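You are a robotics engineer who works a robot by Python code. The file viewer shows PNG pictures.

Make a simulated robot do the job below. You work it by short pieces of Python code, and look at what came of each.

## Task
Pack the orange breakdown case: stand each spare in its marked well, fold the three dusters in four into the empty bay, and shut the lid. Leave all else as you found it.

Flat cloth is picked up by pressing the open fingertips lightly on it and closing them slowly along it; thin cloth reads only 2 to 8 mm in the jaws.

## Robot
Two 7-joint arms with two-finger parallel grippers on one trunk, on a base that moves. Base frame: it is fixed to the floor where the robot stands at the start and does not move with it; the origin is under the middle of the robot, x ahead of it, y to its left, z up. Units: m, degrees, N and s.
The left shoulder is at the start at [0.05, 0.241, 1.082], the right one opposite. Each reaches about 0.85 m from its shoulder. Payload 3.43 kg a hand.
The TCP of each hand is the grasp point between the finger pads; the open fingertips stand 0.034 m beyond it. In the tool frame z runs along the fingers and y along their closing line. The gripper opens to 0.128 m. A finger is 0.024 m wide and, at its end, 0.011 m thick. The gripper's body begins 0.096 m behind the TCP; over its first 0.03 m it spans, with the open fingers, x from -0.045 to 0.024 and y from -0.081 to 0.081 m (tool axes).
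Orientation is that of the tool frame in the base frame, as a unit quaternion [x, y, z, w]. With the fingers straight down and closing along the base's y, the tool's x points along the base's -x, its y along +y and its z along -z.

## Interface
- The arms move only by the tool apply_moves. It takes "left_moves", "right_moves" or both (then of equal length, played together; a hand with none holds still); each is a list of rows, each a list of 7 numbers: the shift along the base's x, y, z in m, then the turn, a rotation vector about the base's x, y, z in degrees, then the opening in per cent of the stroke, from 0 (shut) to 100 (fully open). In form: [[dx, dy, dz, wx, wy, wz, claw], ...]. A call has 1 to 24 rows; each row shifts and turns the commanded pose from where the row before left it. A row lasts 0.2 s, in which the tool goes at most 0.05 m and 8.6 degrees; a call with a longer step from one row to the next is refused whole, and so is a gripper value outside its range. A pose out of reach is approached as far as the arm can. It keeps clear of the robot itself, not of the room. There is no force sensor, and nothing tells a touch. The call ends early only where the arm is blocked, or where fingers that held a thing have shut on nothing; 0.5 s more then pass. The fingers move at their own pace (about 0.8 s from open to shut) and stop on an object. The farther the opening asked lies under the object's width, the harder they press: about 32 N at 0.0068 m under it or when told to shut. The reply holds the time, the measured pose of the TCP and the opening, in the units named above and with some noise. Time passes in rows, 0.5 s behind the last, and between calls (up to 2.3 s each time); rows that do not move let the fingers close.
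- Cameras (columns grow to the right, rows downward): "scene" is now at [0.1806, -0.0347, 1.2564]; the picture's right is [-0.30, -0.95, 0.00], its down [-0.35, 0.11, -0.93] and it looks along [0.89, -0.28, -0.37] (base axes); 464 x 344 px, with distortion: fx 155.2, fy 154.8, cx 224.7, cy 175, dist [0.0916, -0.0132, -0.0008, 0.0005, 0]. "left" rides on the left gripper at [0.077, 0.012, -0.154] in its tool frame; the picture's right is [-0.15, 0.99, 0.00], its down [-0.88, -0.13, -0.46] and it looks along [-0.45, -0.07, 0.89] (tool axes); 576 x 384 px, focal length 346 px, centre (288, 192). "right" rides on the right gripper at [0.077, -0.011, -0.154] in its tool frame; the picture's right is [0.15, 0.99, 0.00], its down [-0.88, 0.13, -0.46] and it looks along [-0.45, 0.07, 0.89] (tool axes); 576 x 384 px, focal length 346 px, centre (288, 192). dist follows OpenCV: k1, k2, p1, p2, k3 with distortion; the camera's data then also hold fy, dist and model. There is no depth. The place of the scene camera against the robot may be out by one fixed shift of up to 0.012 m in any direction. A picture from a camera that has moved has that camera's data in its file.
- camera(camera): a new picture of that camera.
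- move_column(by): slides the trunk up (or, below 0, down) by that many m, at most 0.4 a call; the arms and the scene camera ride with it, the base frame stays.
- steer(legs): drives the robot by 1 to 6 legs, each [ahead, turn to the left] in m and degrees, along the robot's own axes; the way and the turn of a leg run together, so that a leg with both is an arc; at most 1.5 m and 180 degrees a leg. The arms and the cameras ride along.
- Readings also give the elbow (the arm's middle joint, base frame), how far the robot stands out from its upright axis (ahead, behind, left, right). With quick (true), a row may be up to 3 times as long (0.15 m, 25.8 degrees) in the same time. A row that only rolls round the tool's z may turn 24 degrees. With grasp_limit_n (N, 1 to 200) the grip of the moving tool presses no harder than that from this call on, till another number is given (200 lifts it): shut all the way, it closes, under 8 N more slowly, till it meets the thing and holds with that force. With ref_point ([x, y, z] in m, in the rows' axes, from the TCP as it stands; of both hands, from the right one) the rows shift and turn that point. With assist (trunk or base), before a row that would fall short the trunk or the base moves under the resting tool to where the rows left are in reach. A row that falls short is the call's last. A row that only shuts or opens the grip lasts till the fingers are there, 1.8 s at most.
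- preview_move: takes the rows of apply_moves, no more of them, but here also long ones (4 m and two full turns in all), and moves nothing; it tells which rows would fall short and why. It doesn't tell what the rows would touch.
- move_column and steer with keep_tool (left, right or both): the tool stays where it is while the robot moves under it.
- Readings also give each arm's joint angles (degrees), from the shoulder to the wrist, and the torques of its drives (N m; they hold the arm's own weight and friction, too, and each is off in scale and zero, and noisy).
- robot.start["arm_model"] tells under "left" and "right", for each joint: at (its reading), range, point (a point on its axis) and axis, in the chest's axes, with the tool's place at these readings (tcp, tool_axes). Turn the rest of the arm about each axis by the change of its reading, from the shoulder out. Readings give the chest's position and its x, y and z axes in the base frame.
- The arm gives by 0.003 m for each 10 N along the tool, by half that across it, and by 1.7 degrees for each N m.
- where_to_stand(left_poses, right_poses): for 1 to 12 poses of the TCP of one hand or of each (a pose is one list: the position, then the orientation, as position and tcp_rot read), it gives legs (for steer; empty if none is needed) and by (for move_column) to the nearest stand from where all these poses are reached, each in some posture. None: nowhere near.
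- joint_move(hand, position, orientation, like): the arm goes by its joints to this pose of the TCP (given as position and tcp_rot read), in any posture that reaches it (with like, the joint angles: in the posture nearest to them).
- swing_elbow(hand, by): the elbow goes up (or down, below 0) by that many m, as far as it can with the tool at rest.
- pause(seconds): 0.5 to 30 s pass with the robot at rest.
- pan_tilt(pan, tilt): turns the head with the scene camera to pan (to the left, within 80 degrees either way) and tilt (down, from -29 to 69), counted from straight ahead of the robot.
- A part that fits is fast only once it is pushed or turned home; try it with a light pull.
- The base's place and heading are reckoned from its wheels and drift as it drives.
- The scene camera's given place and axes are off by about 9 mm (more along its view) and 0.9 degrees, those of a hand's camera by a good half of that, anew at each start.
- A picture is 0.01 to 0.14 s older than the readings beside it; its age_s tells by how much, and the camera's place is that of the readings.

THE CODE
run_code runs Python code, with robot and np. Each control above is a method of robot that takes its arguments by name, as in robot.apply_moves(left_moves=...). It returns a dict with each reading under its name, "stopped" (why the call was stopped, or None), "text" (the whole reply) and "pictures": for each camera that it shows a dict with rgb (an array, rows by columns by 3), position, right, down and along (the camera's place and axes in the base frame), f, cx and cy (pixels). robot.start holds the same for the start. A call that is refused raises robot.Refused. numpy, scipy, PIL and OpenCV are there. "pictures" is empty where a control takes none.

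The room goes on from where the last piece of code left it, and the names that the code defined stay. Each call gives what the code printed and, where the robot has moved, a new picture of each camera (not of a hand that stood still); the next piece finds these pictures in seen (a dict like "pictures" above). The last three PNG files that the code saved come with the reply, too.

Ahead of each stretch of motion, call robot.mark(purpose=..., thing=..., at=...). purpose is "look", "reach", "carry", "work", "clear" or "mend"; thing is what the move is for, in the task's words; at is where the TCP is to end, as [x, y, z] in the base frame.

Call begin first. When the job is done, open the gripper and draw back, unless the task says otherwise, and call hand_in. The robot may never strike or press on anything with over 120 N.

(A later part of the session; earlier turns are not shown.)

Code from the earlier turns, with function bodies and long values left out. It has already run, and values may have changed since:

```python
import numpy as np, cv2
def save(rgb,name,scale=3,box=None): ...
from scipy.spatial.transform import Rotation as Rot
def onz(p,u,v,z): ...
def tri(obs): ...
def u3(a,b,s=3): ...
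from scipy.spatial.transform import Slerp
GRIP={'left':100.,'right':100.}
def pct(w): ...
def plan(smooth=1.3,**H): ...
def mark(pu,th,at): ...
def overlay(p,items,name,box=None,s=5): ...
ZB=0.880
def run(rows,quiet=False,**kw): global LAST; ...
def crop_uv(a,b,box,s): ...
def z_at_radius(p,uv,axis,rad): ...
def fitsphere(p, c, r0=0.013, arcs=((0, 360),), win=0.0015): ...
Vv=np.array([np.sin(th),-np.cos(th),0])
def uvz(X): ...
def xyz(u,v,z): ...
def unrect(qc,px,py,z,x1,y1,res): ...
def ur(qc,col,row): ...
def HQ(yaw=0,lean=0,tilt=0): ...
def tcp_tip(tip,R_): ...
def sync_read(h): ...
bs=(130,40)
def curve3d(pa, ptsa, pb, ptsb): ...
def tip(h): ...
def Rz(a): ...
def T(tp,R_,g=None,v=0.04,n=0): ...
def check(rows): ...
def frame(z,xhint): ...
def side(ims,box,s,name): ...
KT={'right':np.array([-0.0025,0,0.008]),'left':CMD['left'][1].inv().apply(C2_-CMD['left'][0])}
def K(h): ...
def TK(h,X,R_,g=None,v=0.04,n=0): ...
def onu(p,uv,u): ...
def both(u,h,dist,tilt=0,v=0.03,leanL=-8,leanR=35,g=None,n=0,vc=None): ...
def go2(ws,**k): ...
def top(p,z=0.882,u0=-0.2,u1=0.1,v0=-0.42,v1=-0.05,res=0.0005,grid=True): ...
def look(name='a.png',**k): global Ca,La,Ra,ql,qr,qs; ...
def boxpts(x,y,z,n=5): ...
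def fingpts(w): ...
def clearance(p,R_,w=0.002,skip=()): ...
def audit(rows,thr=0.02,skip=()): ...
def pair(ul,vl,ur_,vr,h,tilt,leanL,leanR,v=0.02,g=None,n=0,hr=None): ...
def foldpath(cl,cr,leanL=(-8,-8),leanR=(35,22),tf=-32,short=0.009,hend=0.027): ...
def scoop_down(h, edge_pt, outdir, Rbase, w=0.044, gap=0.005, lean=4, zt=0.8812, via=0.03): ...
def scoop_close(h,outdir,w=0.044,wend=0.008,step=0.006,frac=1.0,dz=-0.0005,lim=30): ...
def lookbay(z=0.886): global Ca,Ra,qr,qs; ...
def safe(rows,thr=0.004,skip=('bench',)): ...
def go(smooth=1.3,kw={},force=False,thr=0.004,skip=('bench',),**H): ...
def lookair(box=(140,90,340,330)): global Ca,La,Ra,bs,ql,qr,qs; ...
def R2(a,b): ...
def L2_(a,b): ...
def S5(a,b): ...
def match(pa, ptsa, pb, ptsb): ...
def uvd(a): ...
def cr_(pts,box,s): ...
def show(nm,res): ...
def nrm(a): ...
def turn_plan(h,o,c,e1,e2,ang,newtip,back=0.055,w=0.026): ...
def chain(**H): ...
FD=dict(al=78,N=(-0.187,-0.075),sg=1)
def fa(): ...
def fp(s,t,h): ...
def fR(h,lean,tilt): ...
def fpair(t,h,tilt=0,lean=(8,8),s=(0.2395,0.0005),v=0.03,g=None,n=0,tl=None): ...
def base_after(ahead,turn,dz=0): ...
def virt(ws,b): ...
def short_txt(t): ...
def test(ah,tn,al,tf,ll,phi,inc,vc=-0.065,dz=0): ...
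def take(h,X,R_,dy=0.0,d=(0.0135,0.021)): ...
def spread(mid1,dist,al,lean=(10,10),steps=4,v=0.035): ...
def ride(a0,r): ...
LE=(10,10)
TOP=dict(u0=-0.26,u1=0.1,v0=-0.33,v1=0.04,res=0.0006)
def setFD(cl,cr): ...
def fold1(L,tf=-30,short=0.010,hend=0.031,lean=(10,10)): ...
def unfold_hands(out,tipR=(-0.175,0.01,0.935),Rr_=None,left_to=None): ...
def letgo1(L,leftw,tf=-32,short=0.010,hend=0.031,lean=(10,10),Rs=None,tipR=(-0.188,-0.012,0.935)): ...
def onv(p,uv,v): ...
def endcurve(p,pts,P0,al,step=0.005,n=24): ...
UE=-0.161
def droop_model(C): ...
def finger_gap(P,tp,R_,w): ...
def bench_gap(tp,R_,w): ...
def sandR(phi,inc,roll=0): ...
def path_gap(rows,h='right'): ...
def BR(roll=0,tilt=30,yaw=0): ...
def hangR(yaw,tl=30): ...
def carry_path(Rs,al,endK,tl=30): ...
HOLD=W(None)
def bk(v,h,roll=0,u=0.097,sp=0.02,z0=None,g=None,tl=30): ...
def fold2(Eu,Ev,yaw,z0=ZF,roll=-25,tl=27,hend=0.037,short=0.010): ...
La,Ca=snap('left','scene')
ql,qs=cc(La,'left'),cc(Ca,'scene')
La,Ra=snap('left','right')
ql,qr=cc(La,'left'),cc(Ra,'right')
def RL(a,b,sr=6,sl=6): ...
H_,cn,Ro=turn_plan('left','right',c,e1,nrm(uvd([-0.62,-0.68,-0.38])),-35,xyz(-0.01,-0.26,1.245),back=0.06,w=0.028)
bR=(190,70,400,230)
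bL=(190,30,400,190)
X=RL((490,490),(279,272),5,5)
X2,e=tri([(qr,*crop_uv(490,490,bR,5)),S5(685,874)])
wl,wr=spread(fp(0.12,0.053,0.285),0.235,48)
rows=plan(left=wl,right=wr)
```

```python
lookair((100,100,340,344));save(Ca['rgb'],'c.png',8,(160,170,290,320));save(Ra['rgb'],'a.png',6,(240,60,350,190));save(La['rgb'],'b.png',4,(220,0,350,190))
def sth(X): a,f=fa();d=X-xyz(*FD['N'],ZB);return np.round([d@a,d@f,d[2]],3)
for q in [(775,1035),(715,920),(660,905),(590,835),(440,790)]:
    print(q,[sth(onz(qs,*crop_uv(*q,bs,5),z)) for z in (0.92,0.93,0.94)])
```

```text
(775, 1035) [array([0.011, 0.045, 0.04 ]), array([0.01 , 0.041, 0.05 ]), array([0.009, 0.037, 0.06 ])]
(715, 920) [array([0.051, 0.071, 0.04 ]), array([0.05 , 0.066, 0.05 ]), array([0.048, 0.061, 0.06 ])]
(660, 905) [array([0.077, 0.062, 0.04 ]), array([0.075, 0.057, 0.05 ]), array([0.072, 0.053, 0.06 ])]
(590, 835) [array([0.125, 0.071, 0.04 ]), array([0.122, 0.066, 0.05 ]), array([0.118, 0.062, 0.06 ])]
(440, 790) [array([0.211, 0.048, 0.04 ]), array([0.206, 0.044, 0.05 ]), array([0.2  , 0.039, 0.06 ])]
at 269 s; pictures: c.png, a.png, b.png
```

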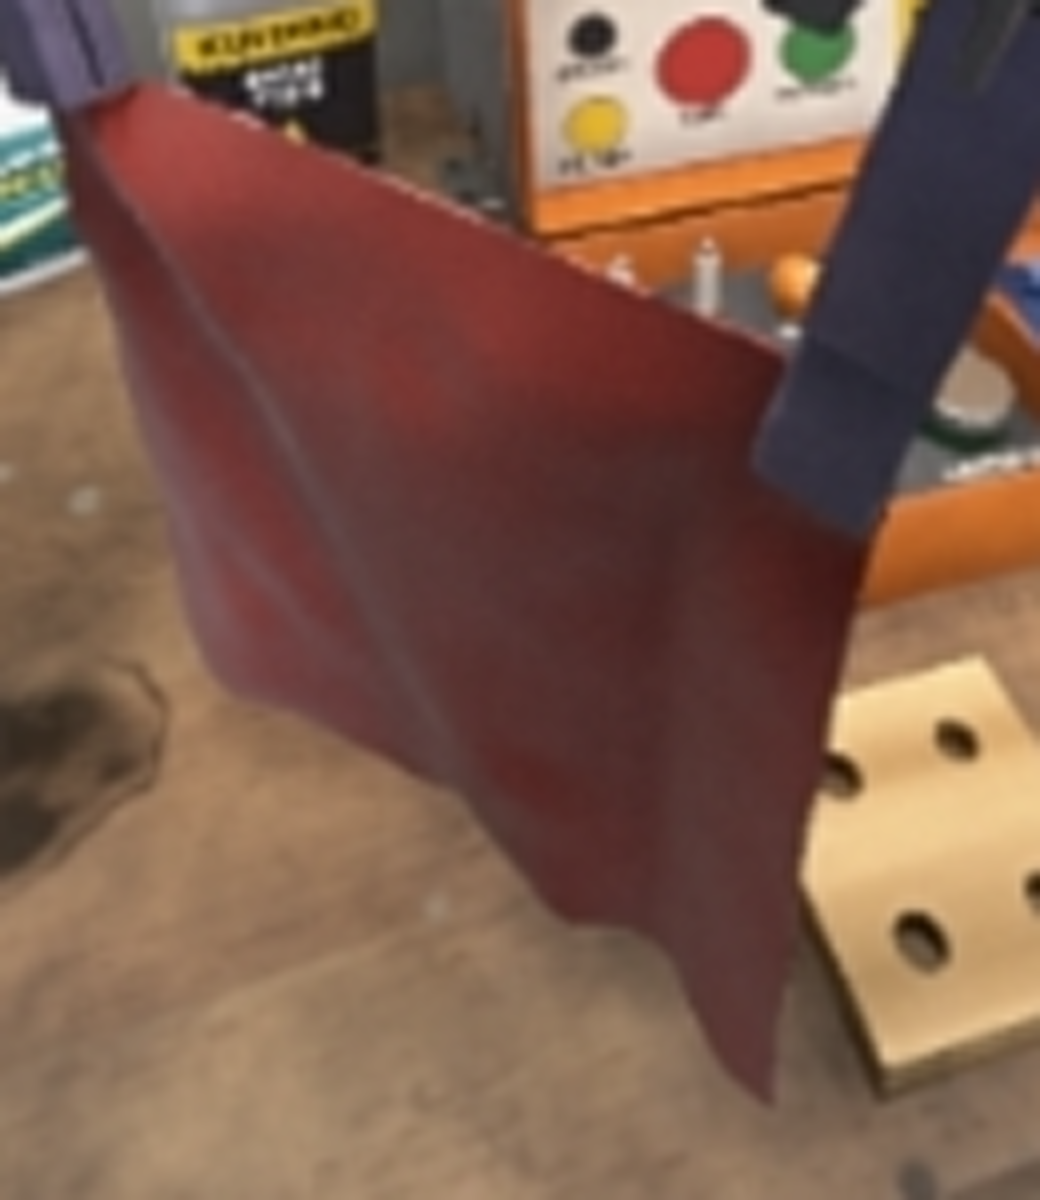

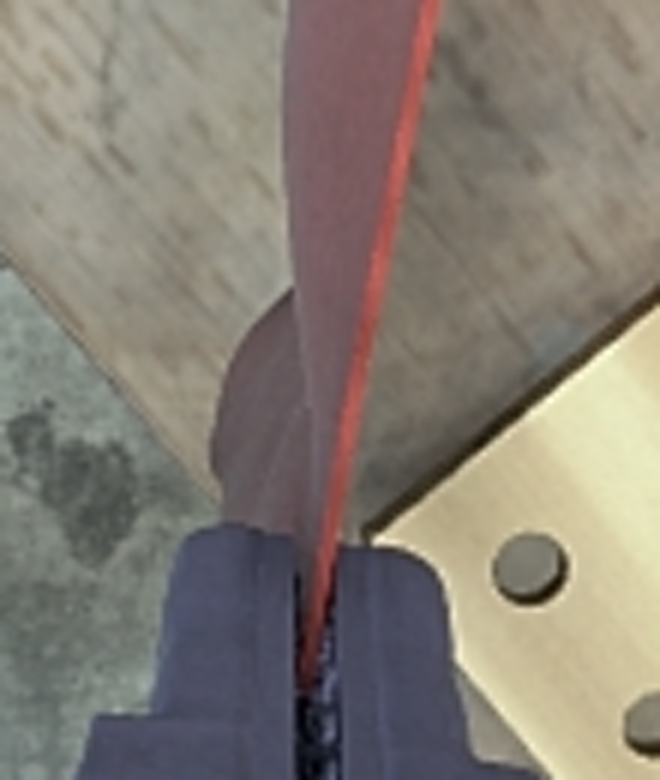

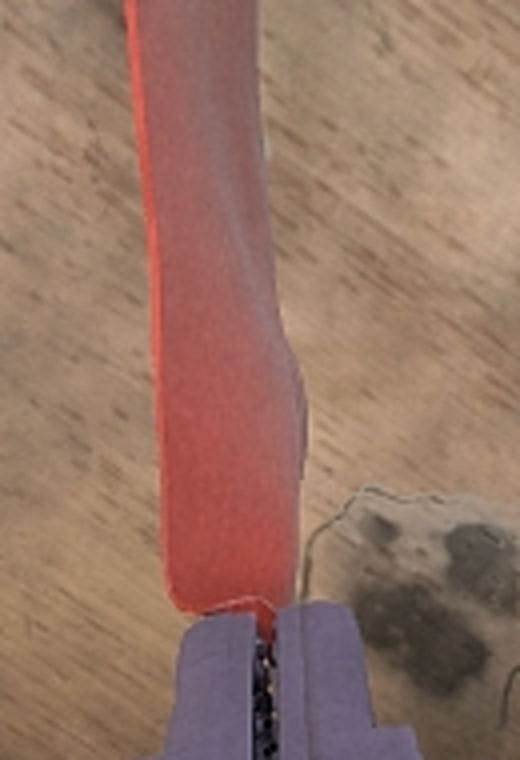

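```python
FD.update(N=(-0.183,-0.063))
def lay1(L=0.24,ds=0.008):
    S=lambda d:(0.1205+L/2+d,0.1205-L/2+d)
    return [fpair(0.066,0.260,lean=LE,s=S(ds),v=.016),fpair(0.055,0.243,lean=LE,s=S(ds*0.8),v=.014),fpair(0.015,0.224,lean=LE,s=S(0),v=.018),fpair(-0.083,0.118,-3,lean=LE,s=S(0),v=.02)]
ws=lay1(0.2395)
mark('work','red duster',ws[-1][1]['p'])
go2(ws)
look(**TOP)
```

```text
left t 272.6 N 15 [0.6117 0.39   1.0307] err [ 0.5 -0.8  1.1] w 0.0015 q [115.8, 51.2, -108.2, 112.2, -64.0, 84.9, -67.9] cz 1.192
right t 272.6 N 15 [0.4263 0.255  1.0119] err [ 1.6  0.6 -1.2] w 0.0019 q [103.5, 16.1, -88.5, 131.0, -83.9, 78.0, 60.7] cz 1.192
at 273 s; pictures: scene, right, left, a.png
```

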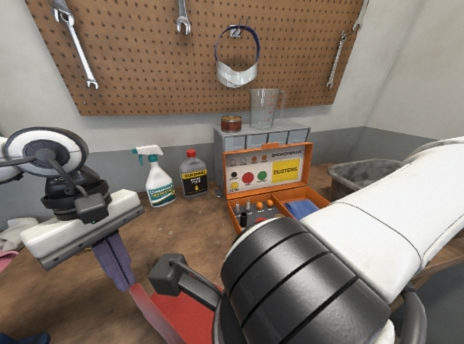

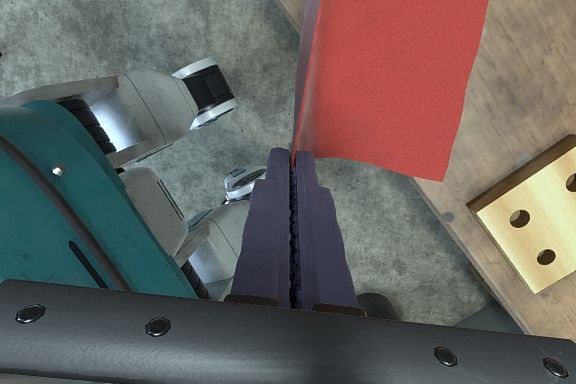

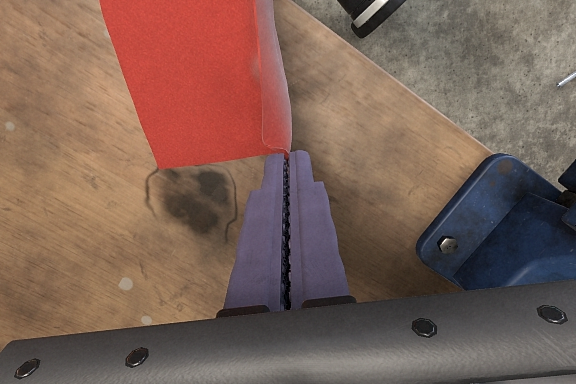

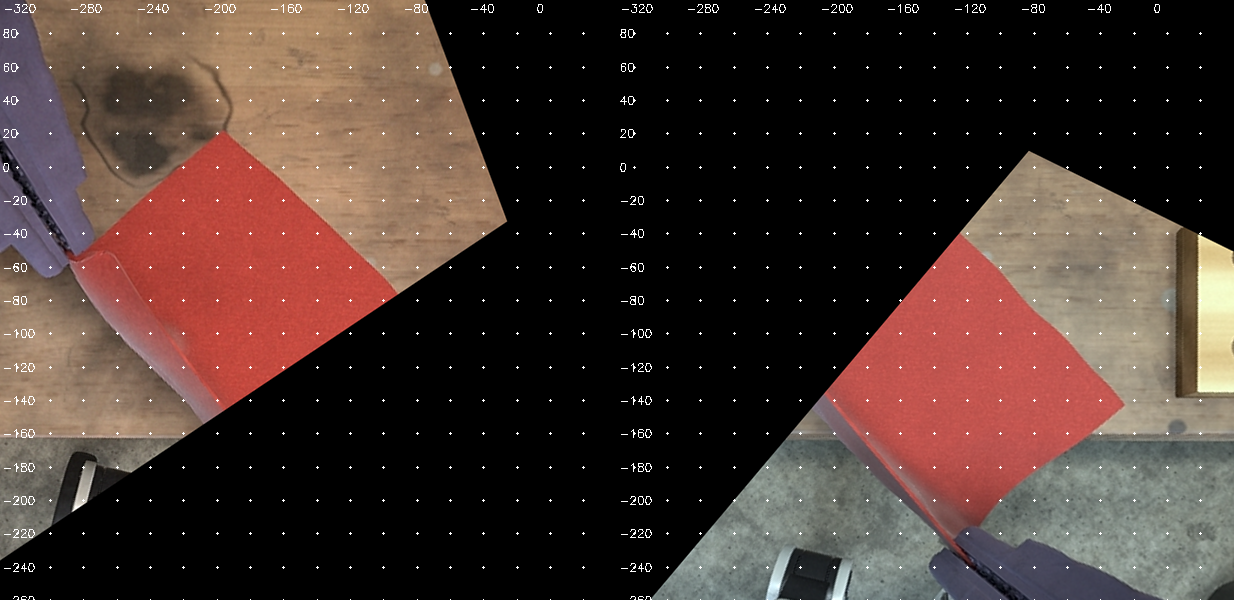

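```python
def fold1(L,tf=-32,short=(0.010,0.016),hend=(0.031,0.031),span=0.239):
    ws=[];s=(L/2+span/2,L/2-span/2)
    def pr(du,h,f,v,tilt):
        return (TK('left',fp(s[0],0.06+du[0],h[0]),fR('left',10,tilt),None,v),TK('right',fp(s[1],0.06+du[1],h[1]),fR('right',10,tilt),None,v))
    for du,h,f in ((-0.112,0.112,0.15),(-0.065,0.094,0.5),(-0.028,0.060,0.85)):
        ws.append(pr([du-(k-0.01)*f for k in short],[h+(k-0.031)*f for k in hend],f,0.02,tf*f))
    ws.append(pr([-k for k in short],hend,1,0.014,tf))
    o=pr([-k+0.022 for k in short],[k+0.026 for k in hend],1,0.018,tf+3)
    return ws,o
L=setFD((0.021,-0.197),(-0.143,-0.0255));print(FD,L)
ws,o=fold1(L,short=(0.006,0.015),hend=(0.016,0.031))
rows=plan(left=[w[0] for w in ws+[o]],right=[w[1] for w in ws+[o]]);print(check(rows));audit(rows,0.02)
go2(ws)
look(**TOP)
```

```text
{'al': np.float64(43.719383647049774), 'N': (np.float64(-0.18636400239051973), np.float64(-0.06696761744632791)), 'sg': 1} 0.23729359451953186
every row is in reach
left 14 {'bench': (0.0111, 10)}
right 14 {'bench': (0.0118, 10)}
left t 275.4 N 12 [0.6892 0.2882 0.9242] err [-0.5 -0.6  1.4] w 0.0015 q [91.0, 3.8, -115.4, 39.5, -57.7, 106.1, -84.9] cz 1.1955
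right t 275.4 N 12 [0.5051 0.1524 0.9227] err [ 1.8  0.4 -1.1] w 0.0019 q [78.7, 38.5, -89.4, 103.1, -68.5, 73.8, 2.9] cz 1.1955
at 276 s; pictures: scene, right, left, a.png
```

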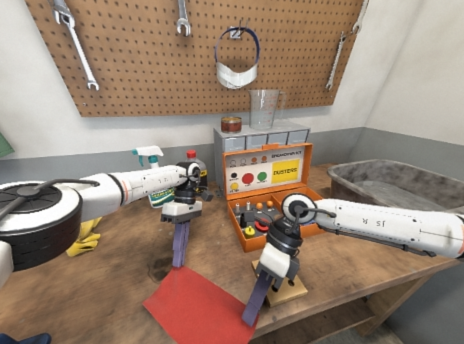

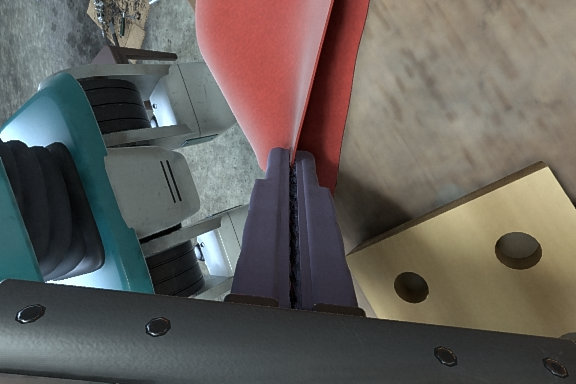

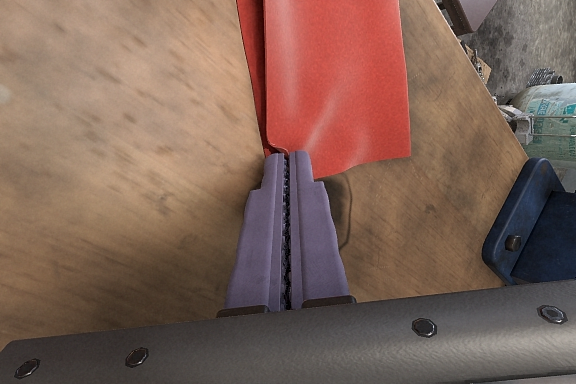

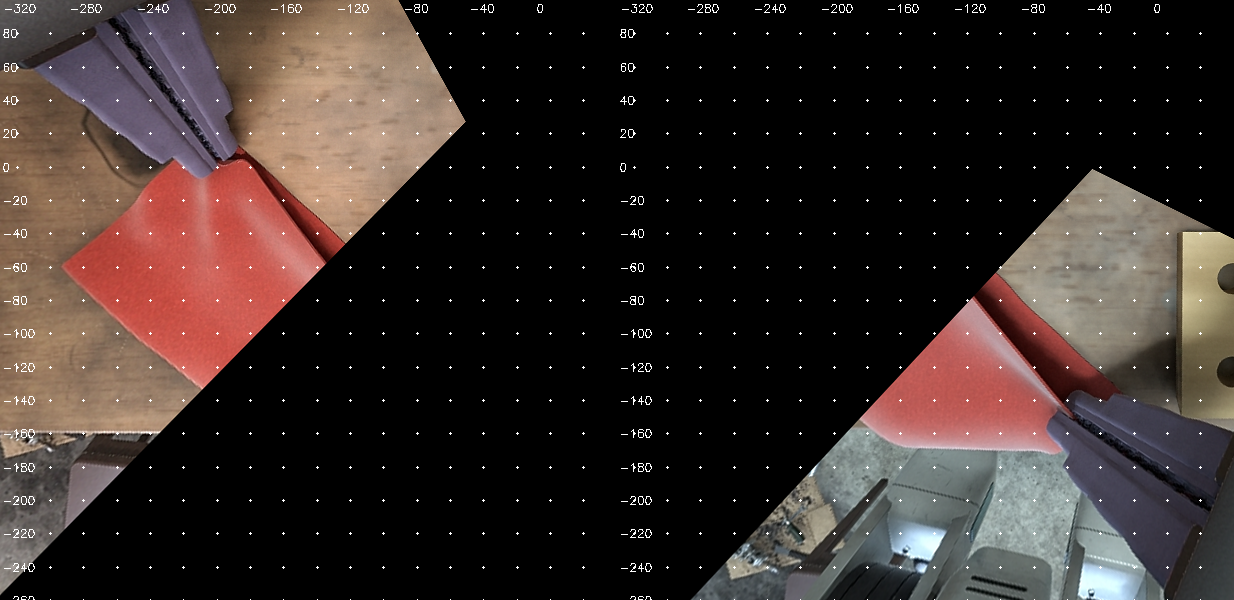

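```python
Rs=sandR(73,21,-4)
def letgo1(o,leftw,Rs,tipR=(-0.188,-0.012,0.935)):
    sl=Slerp([0,1],Rot.concatenate([o[1]['R'],Rs]))
    wr=[o[1],T(xyz(-0.165,-0.015,0.945),sl(0.35)),T(xyz(*tipR),sl(0.8),pct(0.062),v=0.03)]
    return [o[0]]+leftw,wr
wl,wr=letgo1(o,[T(xyz(0.03,-0.22,0.96),HQ(55,-10,-10)),T(xyz(0.04,-0.27,1.03),HQ(70,-12,4),pct(0.03),v=0.03)],Rs)
GRIP.update(left=pct(0.015),right=pct(0.015))
rows=plan(left=wl,right=wr);print(check(rows));audit(rows,0.03);assert not safe(rows,0.005)
mark('clear','red duster',wr[-1]['p'])
run({'left':[[0,0,0,0,0,0,pct(0.015)]],'right':[[0,0,0,0,0,0,pct(0.015)]]},quiet=True)
go(left=wl,right=wr)
look(**TOP);save(Ra['rgb'],'b.png',2)
```

```text
every row is in reach
left 18 {'bench': (0.0078, 0)}
right 18 {'bench': (0.0087, 0), 'block': (0.0196, 0)}
left t 280.7 N 18 [0.7051 0.3723 1.0648] err [ 0.6 -0.5  1.6] w 0.0294 q [120.4, 50.5, -111.0, 102.1, -68.3, 76.7, -50.0] cz 1.1916
right t 280.7 N 18 [0.4419 0.1057 0.9521] err [ 2.  -0.1 -0.8] w 0.0617 q [58.2, 83.4, -85.2, 135.9, -63.3, 26.6, -130.3] cz 1.1916
at 281 s; pictures: scene, right, left, a.png, b.png
```

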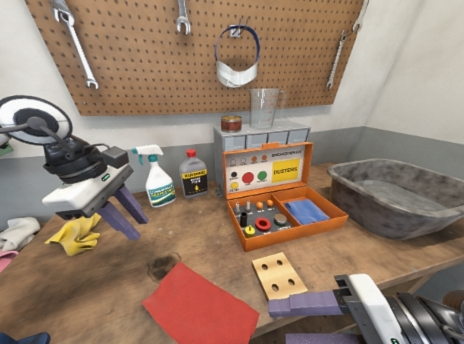

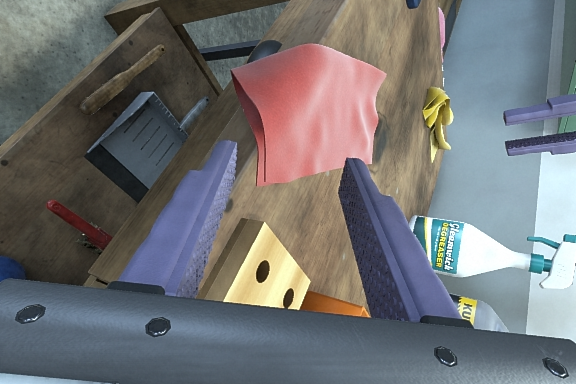

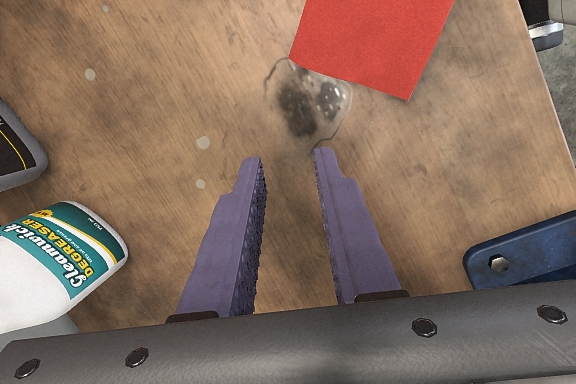

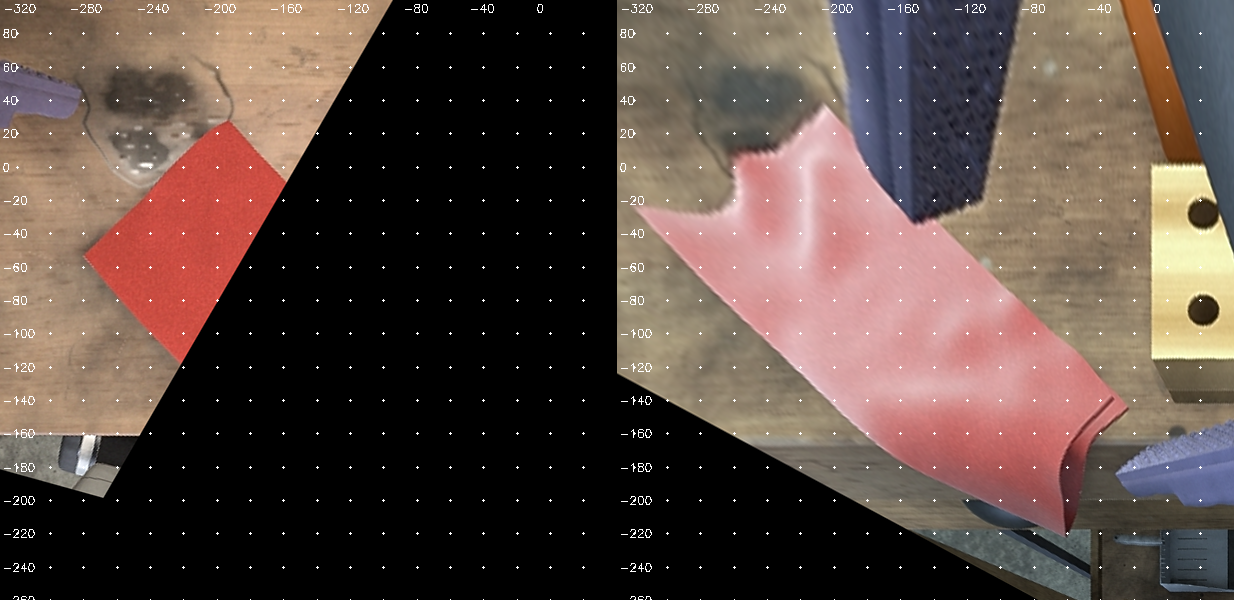

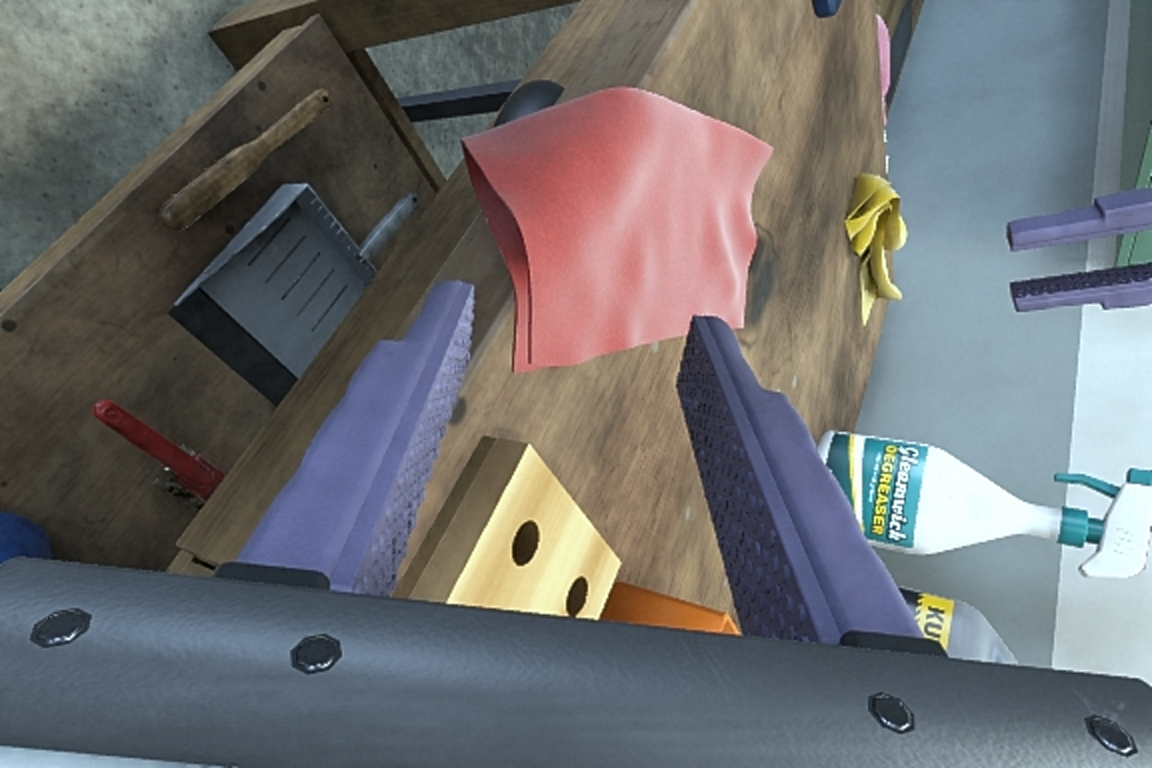

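```python
qrA=qr;bE=(215,35,365,200)
save(Ra['rgb'],'a.png',6,bE)
Cb=endcurve(qr,[u3(*q,2) for q in [(513,372),(515,335),(517,300),(512,272),(497,243),(484,215),(470,185),(463,140)]],onz(qr,*u3(513,372,2),0.882),FD['al'],n=26)
Ct=endcurve(qr,[u3(*q,2) for q in [(531,366),(531,320),(531,280),(527,250),(515,217),(495,190),(475,162),(463,140)]],onz(qr,*u3(531,366,2),0.884),FD['al'],n=26)
for i in range(0,max(len(Cb),len(Ct)),2): print(i,uvz(Cb[min(i,len(Cb)-1)]),uvz(Ct[min(i,len(Ct)-1)]))
print(len(Cb),len(Ct))
```

```text
0 [-0.1441 -0.0235  0.882 ] [-0.1389 -0.0309  0.884 ]
2 [-0.1516 -0.0305  0.8829] [-0.1462 -0.0378  0.8841]
4 [-0.159  -0.0374  0.8838] [-0.1538 -0.0447  0.8843]
6 [-0.1665 -0.0443  0.8839] [-0.1612 -0.0516  0.8844]
8 [-0.173  -0.0512  0.8806] [-0.1686 -0.0586  0.8833]
10 [-0.1736 -0.0581  0.8734] [-0.1749 -0.0655  0.8798]
12 [-0.1752 -0.065   0.8664] [-0.1798 -0.0724  0.8744]
14 [-0.1784 -0.0719  0.8598] [-0.1785 -0.0793  0.8664]
16 [-0.1817 -0.0788  0.8533] [-0.1771 -0.0862  0.8585]
18 [-0.1853 -0.0857  0.847 ] [-0.1757 -0.0931  0.8505]
20 [-0.1924 -0.0927  0.8451] [-0.1745 -0.1     0.8427]
22 [-0.1967 -0.0996  0.8419] [-0.1733 -0.1069  0.8348]
24 [-0.1967 -0.0996  0.8419] [-0.1722 -0.1138  0.827 ]
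26 [-0.1967 -0.0996  0.8419] [-0.1717 -0.1208  0.8192]
23 27
at 281 s; pictures: a.png
```

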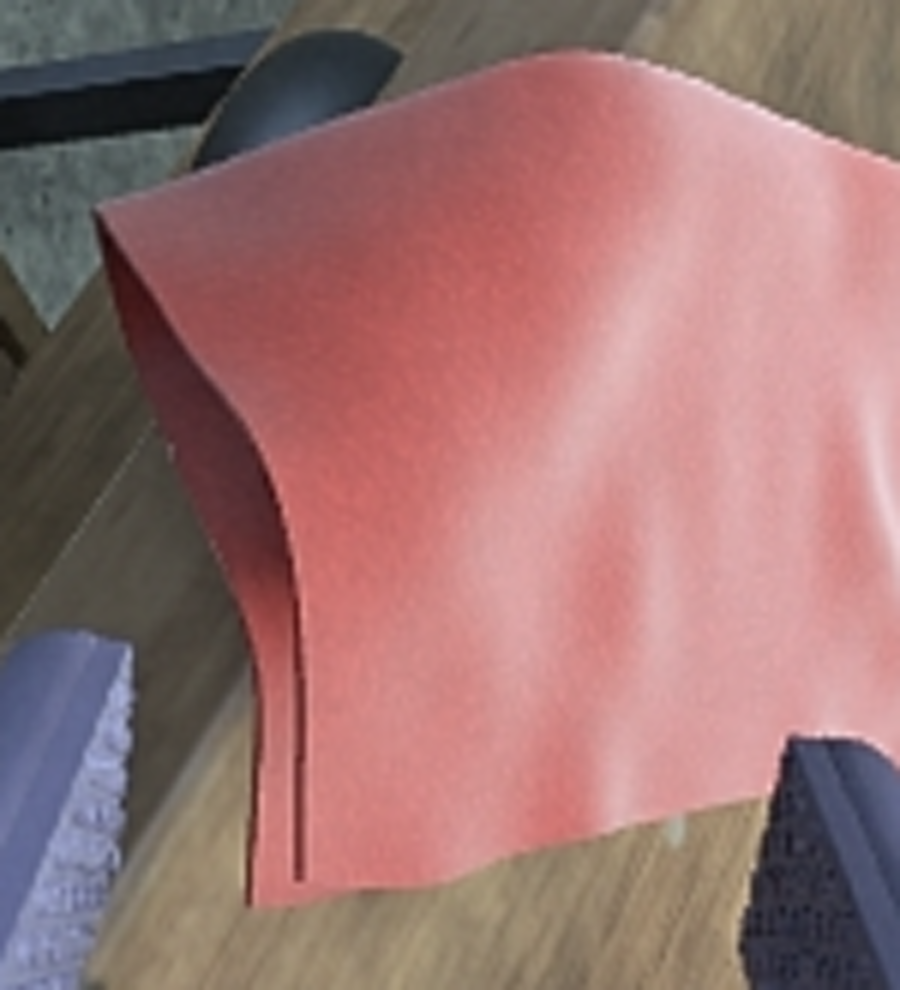

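```python
PC=droop_model(Cb)
best=[]
for phi,inc,roll in ((73,21,-4),(73,21,-10),(70,22,-12),(70,25,-15),(68,25,-20)):
    R_=sandR(phi,inc,roll);zs=R_.apply([0,0,1])
    for u_,zc,w in ((-0.180,0.864,0.066),(-0.182,0.862,0.07)):
        tp=xyz(u_,-0.092,zc)
        g=np.array([finger_gap(PC,tp-k*zs,R_,w) for k in np.arange(0,0.06,0.005)]).min(0)
        print(phi,inc,roll,u_,zc,w,np.round(g*1000,1),round(bench_gap(tp,R_,w)*1000,1),round(bench_gap(xyz(-0.180,-0.092,0.880),R_,0.002)*1000,1))
```

```text
73 21 -4 -0.18 0.864 0.066 [ 7.8 15.3] 6.9 7.6
73 21 -4 -0.182 0.862 0.07 [ 8.2 19.2] 8.9 7.6
73 21 -10 -0.18 0.864 0.066 [ 9.3 16. ] 4.7 6.2
73 21 -10 -0.182 0.862 0.07 [ 9.8 19.7] 6.5 6.2
70 22 -12 -0.18 0.864 0.066 [ 9.4 16.1] 4.5 6.7
70 22 -12 -0.182 0.862 0.07 [10.  19.8] 6.4 6.7
70 25 -15 -0.18 0.864 0.066 [ 9.1 16.6] 3.0 6.3
70 25 -15 -0.182 0.862 0.07 [ 9.8 20.1] 4.8 6.3
68 25 -20 -0.18 0.864 0.066 [10.2 17.1] 0.3 5.7
68 25 -20 -0.182 0.862 0.07 [11.1 20.5] 2.0 5.7
at 281 s; pictures: none, as the robot has not moved
```

```python
Rs=sandR(73,22,-9);zs=Rs.apply([0,0,1]);ts=xyz(-0.182,-0.092,0.863)
wr=[T(ts-0.06*zs,Rs,pct(0.066),v=0.025)]
rows=plan(right=wr+[T(ts,Rs)]);print(check(rows));print(path_gap(rows))
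mark('reach','red duster',tcp_tip(ts,Rs))
go(right=wr)
look(**TOP)
overlay(qr,[(Cb,(255,255,0)),(Ct,(0,255,255)),(np.array([xyz(UE,v,0.88) for v in np.arange(-0.4,0.1,0.01)]),(255,0,0)),(np.array([ts+Rs.apply([x,y,0]) for x in np.linspace(-.012,.012,5) for y in (-.033,-.044,.033,.044)]),(0,255,0))],'a.png',(200,50,400,270),5)
```

```text
every row is in reach
[[39. 34. 28. 25. 21. 12.  8.]
 [70. 60. 50. 42. 31. 15.  8.]
 [55. 47. 41. 39. 35. 21. 17.]]
right t 282.6 N 6 [0.436  0.1294 0.8974] err [ 1.6 -0.2 -0.8] w 0.0657 q [-8.9, 55.2, -18.8, 123.5, -71.2, 51.7, -172.4] cz 1.1915
at 283 s; pictures: scene, right, a.png
```

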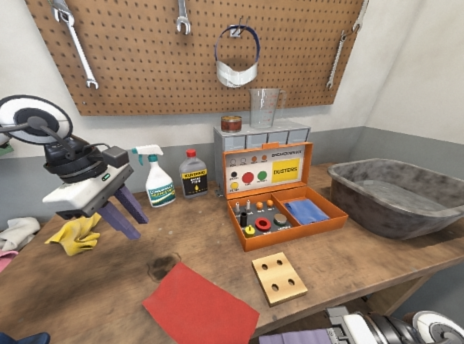

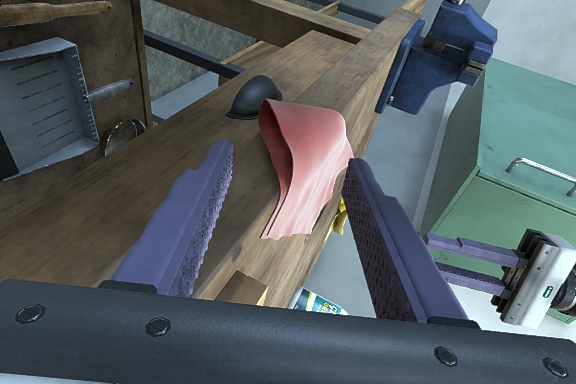

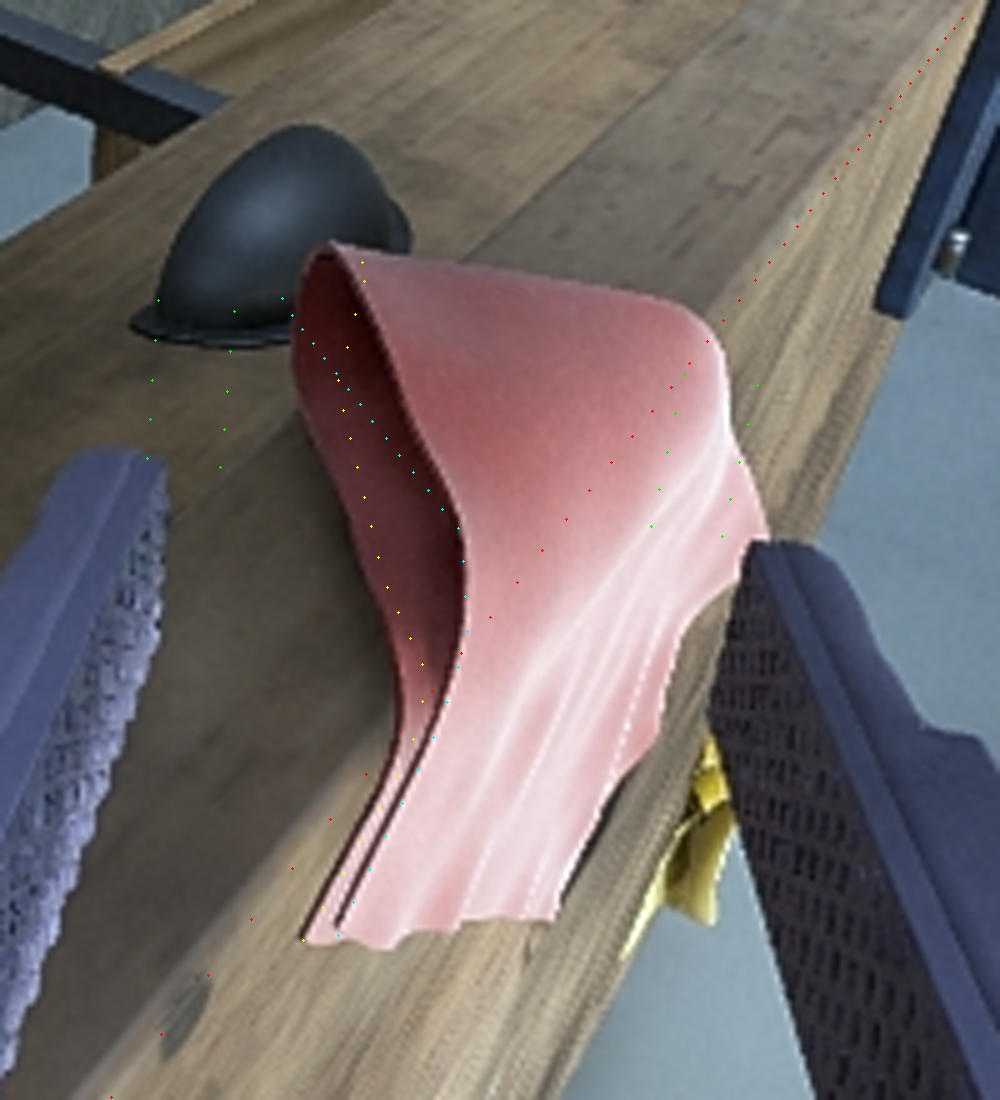

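```python
bN=(200,50,400,270)
Bb=curve3d(qr,cr_([(302,938),(350,850),(390,770),(400,700),(385,620),(355,540),(320,460),(296,380),(300,290),(330,243)],bN,5),qrA,np.array(cr_([(248,908),(253,780),(256,680),(240,610),(200,520),(165,430),(125,330),(98,212)],bE,6)))
Bt=curve3d(qr,cr_([(337,925),(390,830),(440,720),(464,620),(462,530),(430,450),(395,370),(365,300),(330,243)],bN,5),qrA,np.array(cr_([(300,882),(302,700),(297,580),(280,490),(240,410),(185,340),(130,255),(98,212)],bE,6)))
for nm,Bx in (('bottom',Bb),('top',Bt)):
    print(nm);arc=0;pv=None
    for X,e in Bx:
        arc+=0 if pv is None else np.linalg.norm(X-pv);pv=X;print('  ',np.round(uvz(X),4),round(e*1000,1),round(arc,3),np.round(Rs.inv().apply(X-ts),4))
```

```text
bottom
   [-0.1442 -0.0237  0.8816] 0.0 0 [-0.055  -0.0118 -0.0572]
   [-0.1539 -0.0329  0.8825] 0.0 0.013 [-0.0436 -0.007  -0.0521]
   [-0.1621 -0.0415  0.8826] 0.1 0.025 [-0.0337 -0.003  -0.0467]
   [-0.1669 -0.0496  0.8792] 0.0 0.035 [-0.0268 -0.0028 -0.0396]
   [-0.1705 -0.0589  0.8714] 0.0 0.048 [-0.02   -0.006  -0.0294]
   [-0.1716 -0.0707  0.8602] 0.1 0.064 [-0.0145 -0.0116 -0.015 ]
   [-0.1711 -0.0852  0.8464] 0.1 0.084 [-0.0097 -0.0184  0.0031]
   [-0.1732 -0.0983  0.8344] 0.1 0.102 [-0.0028 -0.024   0.0187]
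   [-0.1817 -0.1096  0.8276] 0.1 0.118 [ 0.009  -0.0254  0.0289]
   [-0.1913 -0.1089  0.8318] 0.7 0.128 [ 0.0174 -0.0214  0.0241]
top
   [-0.1397 -0.032   0.8832] 0.1 0 [-0.0576 -0.0072 -0.0494]
   [-0.1517 -0.0413  0.8846] 0.1 0.015 [-0.0441 -0.0017 -0.0449]
   [-0.1636 -0.0525  0.8844] 0.1 0.032 [-0.03    0.0031 -0.0381]
   [-0.1724 -0.0635  0.8811] 0.0 0.046 [-0.0185  0.0048 -0.0295]
   [-0.1802 -0.0718  0.8752] 0.0 0.059 [-0.0082  0.003  -0.022 ]
   [-0.1845 -0.0803  0.8652] 0.0 0.073 [-0.0007 -0.0026 -0.0119]
   [-0.1885 -0.0893  0.8541] 0.1 0.088 [ 0.0069 -0.0089 -0.0008]
   [-0.1917 -0.0983  0.8438] 0.0 0.102 [ 0.0136 -0.0147  0.0101]
   [-0.1913 -0.1089  0.8318] 0.7 0.118 [ 0.0174 -0.0214  0.0241]
at 283 s; pictures: none, as the robot has not moved
```

```python
def padtip(u,v,z,w,R_=None): R_=R_ or Rs;return xyz(u,v,z)+R_.apply([0,w/2,0])
def layer_pts(Bx):
    al=np.radians(FD['al']);P=np.array([X for X,e in Bx]);s=np.r_[0,np.cumsum(np.linalg.norm(np.diff(P,axis=0),axis=1))];t=np.arange(0,s[-1],0.003)
    P=np.stack([np.interp(t,s,P[:,j]) for j in range(3)],1);return np.vstack([P-Vv*k for k in np.arange(0,0.08,0.003)])
PC=np.vstack([layer_pts(Bb),layer_pts(Bt),layer_pts(Bt)+[0,0,0.003]])
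w=0.078
t1=padtip(-0.1775,-0.094,0.830,w);print(uvz(t1),bench_gap(t1,Rs,w))
wr=[T(t1-0.035*zs,Rs,pct(w),v=0.02),T(t1,Rs,v=0.015),T(padtip(-0.1785,-0.094,0.842,w),Rs,v=0.008),T(padtip(-0.190,-0.094,0.847,w),Rs,v=0.008),T(padtip(-0.199,-0.094,0.858,w),Rs,v=0.008)]
rows=plan(right=wr);print(check(rows));print(path_gap(rows))
```

```text
[-0.1791 -0.1096  0.8657] 0.0044629497023598586
every row is in reach
[[22. 18. 13.  9.  6.  5.  7. 14. 19. 24. 26.]
 [40. 36. 31. 25. 19. 22. 29. 34. 41. 48. 51.]
 [39. 28. 18. 13.  8.  2. -2.  2. -0. -2. -1.]]
at 283 s; pictures: scene
```

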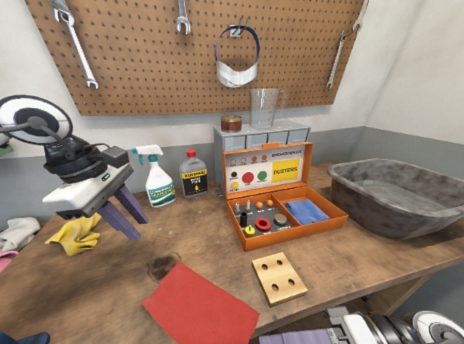

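```python
go(right=wr,smooth=1.0)
look(**TOP);save(Ra['rgb'],'a.png',4,(170,40,420,290))
```

```text
right t 285.2 N 11 [0.4401 0.2008 0.9057] err [ 1.2  0.6 -0.8] w 0.0777 q [-2.4, 48.9, -30.6, 130.1, -89.2, 46.6, -156.1] cz 1.1914
at 285 s; pictures: scene, right, a.png
```

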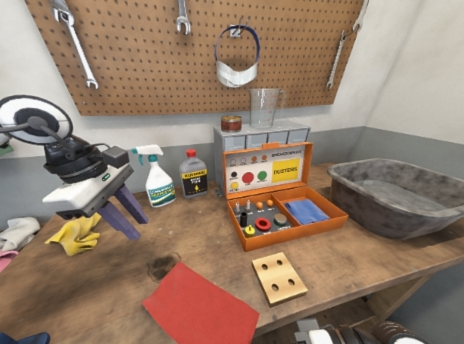

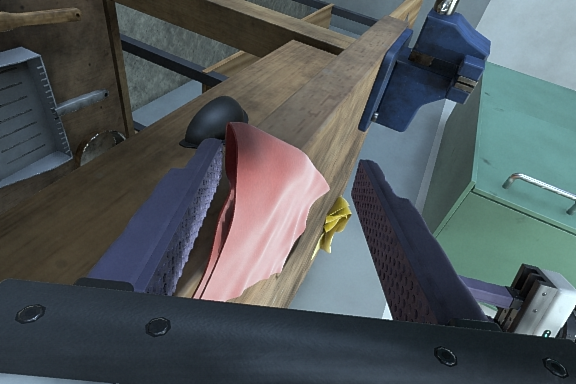

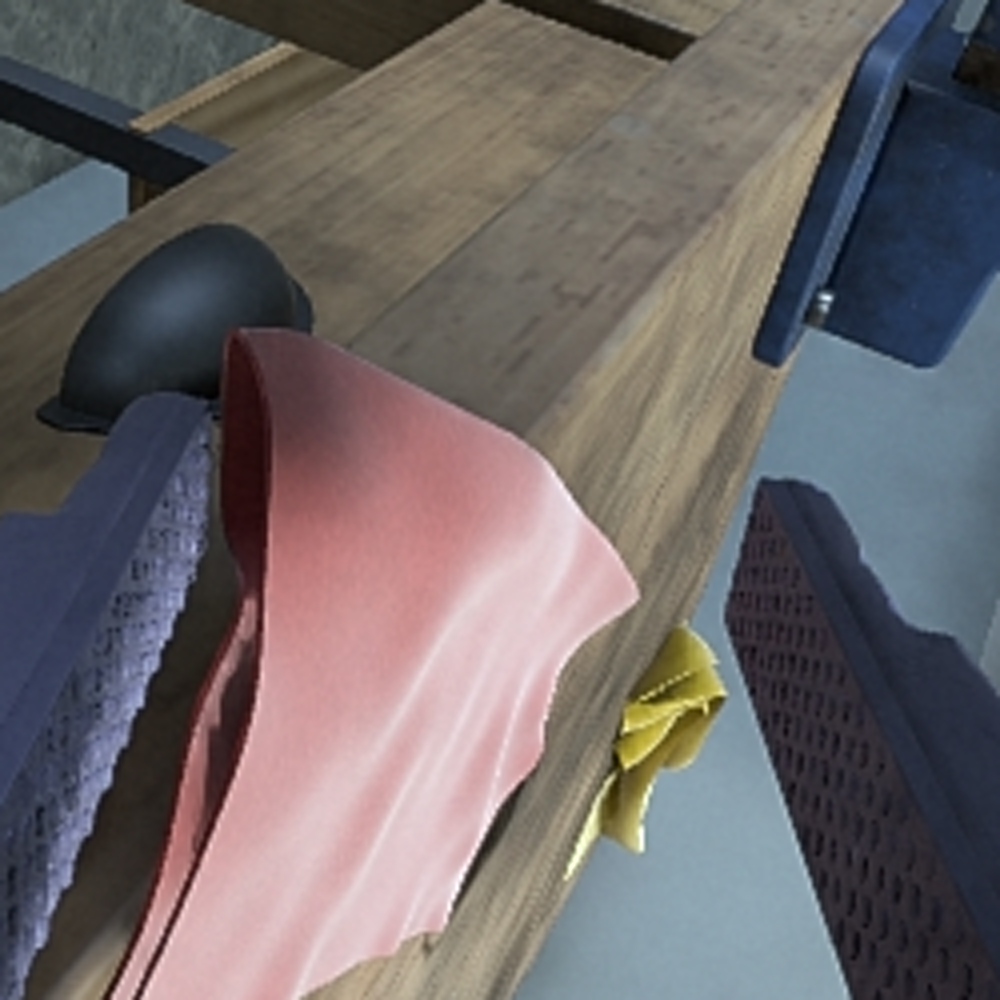

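```python
def close_up(steps):
    rows=[];p=tip('right')
    for (u,v,z,w) in steps:
        t=padtip(u,v,z,w);rows.append([*map(float,t-p),0,0,0,pct(w)]);p=t;print(round(bench_gap(t,Rs,w)*1000,1),end=' ')
    return rows
rows=close_up([(-0.196,-0.094,0.866,0.066),(-0.190,-0.094,0.873,0.052),(-0.184,-0.0935,0.877,0.038),(-0.1795,-0.093,0.879,0.026),(-0.179,-0.093,0.880,0.014)])
rows+=[[*map(float,-0.005*Rs.apply([0,1,0])),0,0,0,0],[0,0,0,0,0,0,0]]
run({'right':rows},grasp_limit_n=30)
look(**TOP);save(Ra['rgb'],'a.png',4,(170,40,420,290));print(uvz(tip('right')))
```

```text
23.0 17.0 11.0 6.5 6.0 right t 287.1 N 7 [0.4601 0.1828 0.8942] err [ 1.3  0.4 -0.4] w 0.0032 q [0.0, 47.4, -29.8, 124.2, -84.5, 49.0, -161.2] cz 1.1915
[-0.1791 -0.0938  0.8818]
at 287 s; pictures: scene, right, a.png
```

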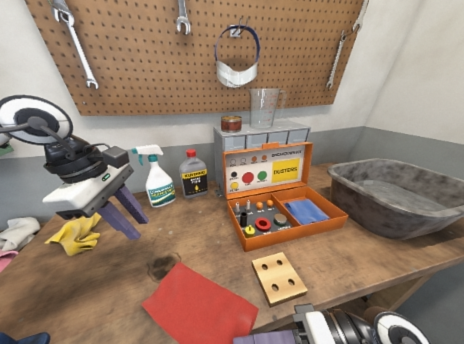

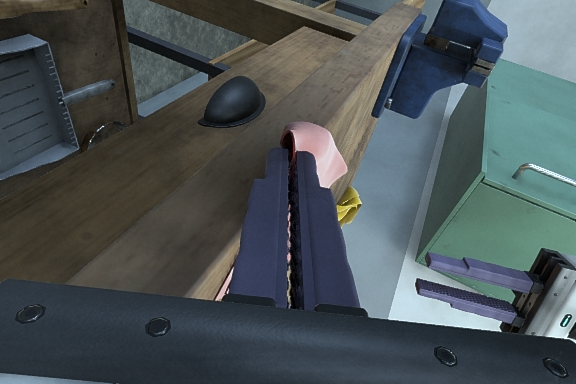

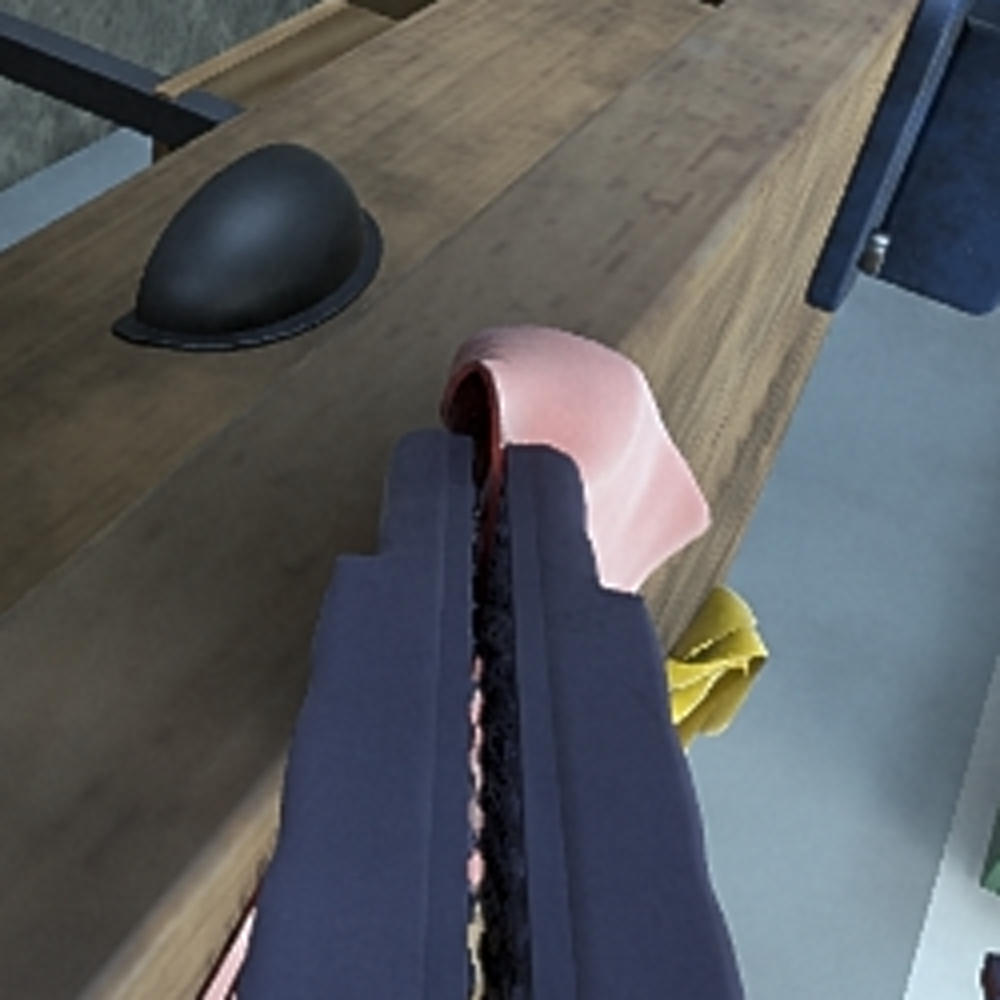

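```python
KT['right']=np.array([0.004,0,0.008])
wr=carry_path(Rs,FD['al'],xyz(0.095,0.243,1.222))
wl=[T(xyz(0.07,-0.33,1.03),HQ(80,-8,10)),T(xyz(0.12,-0.42,1.02),HQ(90,-5,18))]+[HOLD]*3
rows=plan(left=wl,right=wr);print(check(rows));audit(rows,0.04);print(path_gap(rows)[0][:5])
mark('carry','red duster',wr[-1]['p'])
go(left=wl,right=wr)
```

```text
every row is in reach
left 28 {}
right 28 {'bench': (-0.0156, 0), 'block': (0.0283, 0)}
[ 5. 15. 31. 50. 71.]
left t 293.8 N 28 [0.7907 0.5103 1.0538] err [ 0.4 -0.7  1.6] w 0.0294 q [125.0, 65.9, -118.8, 100.9, -85.2, 74.5, -44.9] cz 1.1925
right t 293.8 N 28 [ 0.7049 -0.1504  1.2253] err [ 1.5 -0.7 -1.6] w 0.0032 q [105.8, 36.4, -69.5, 62.7, -99.3, 93.3, 13.2] cz 1.1925
at 294 s; pictures: scene, right, left
```

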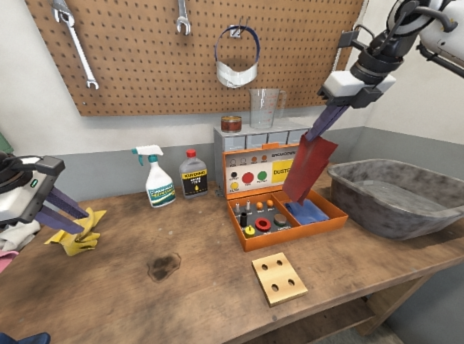

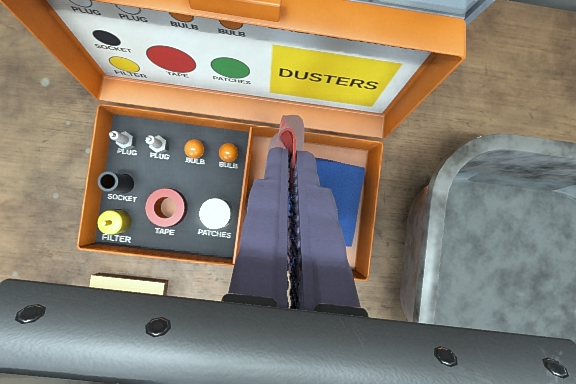

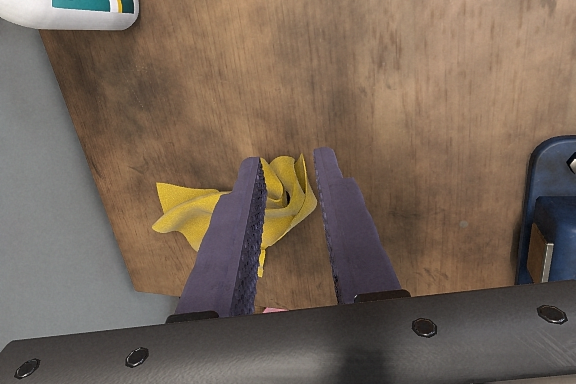

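```python
lookair((240,40,400,260));bs=(270,110,360,230);save(Ca['rgb'],'c.png',9,bs);save(Ra['rgb'],'a.png',5,(190,70,400,290))
```

```text
at 295 s; pictures: b.png, c.png, a.png
```

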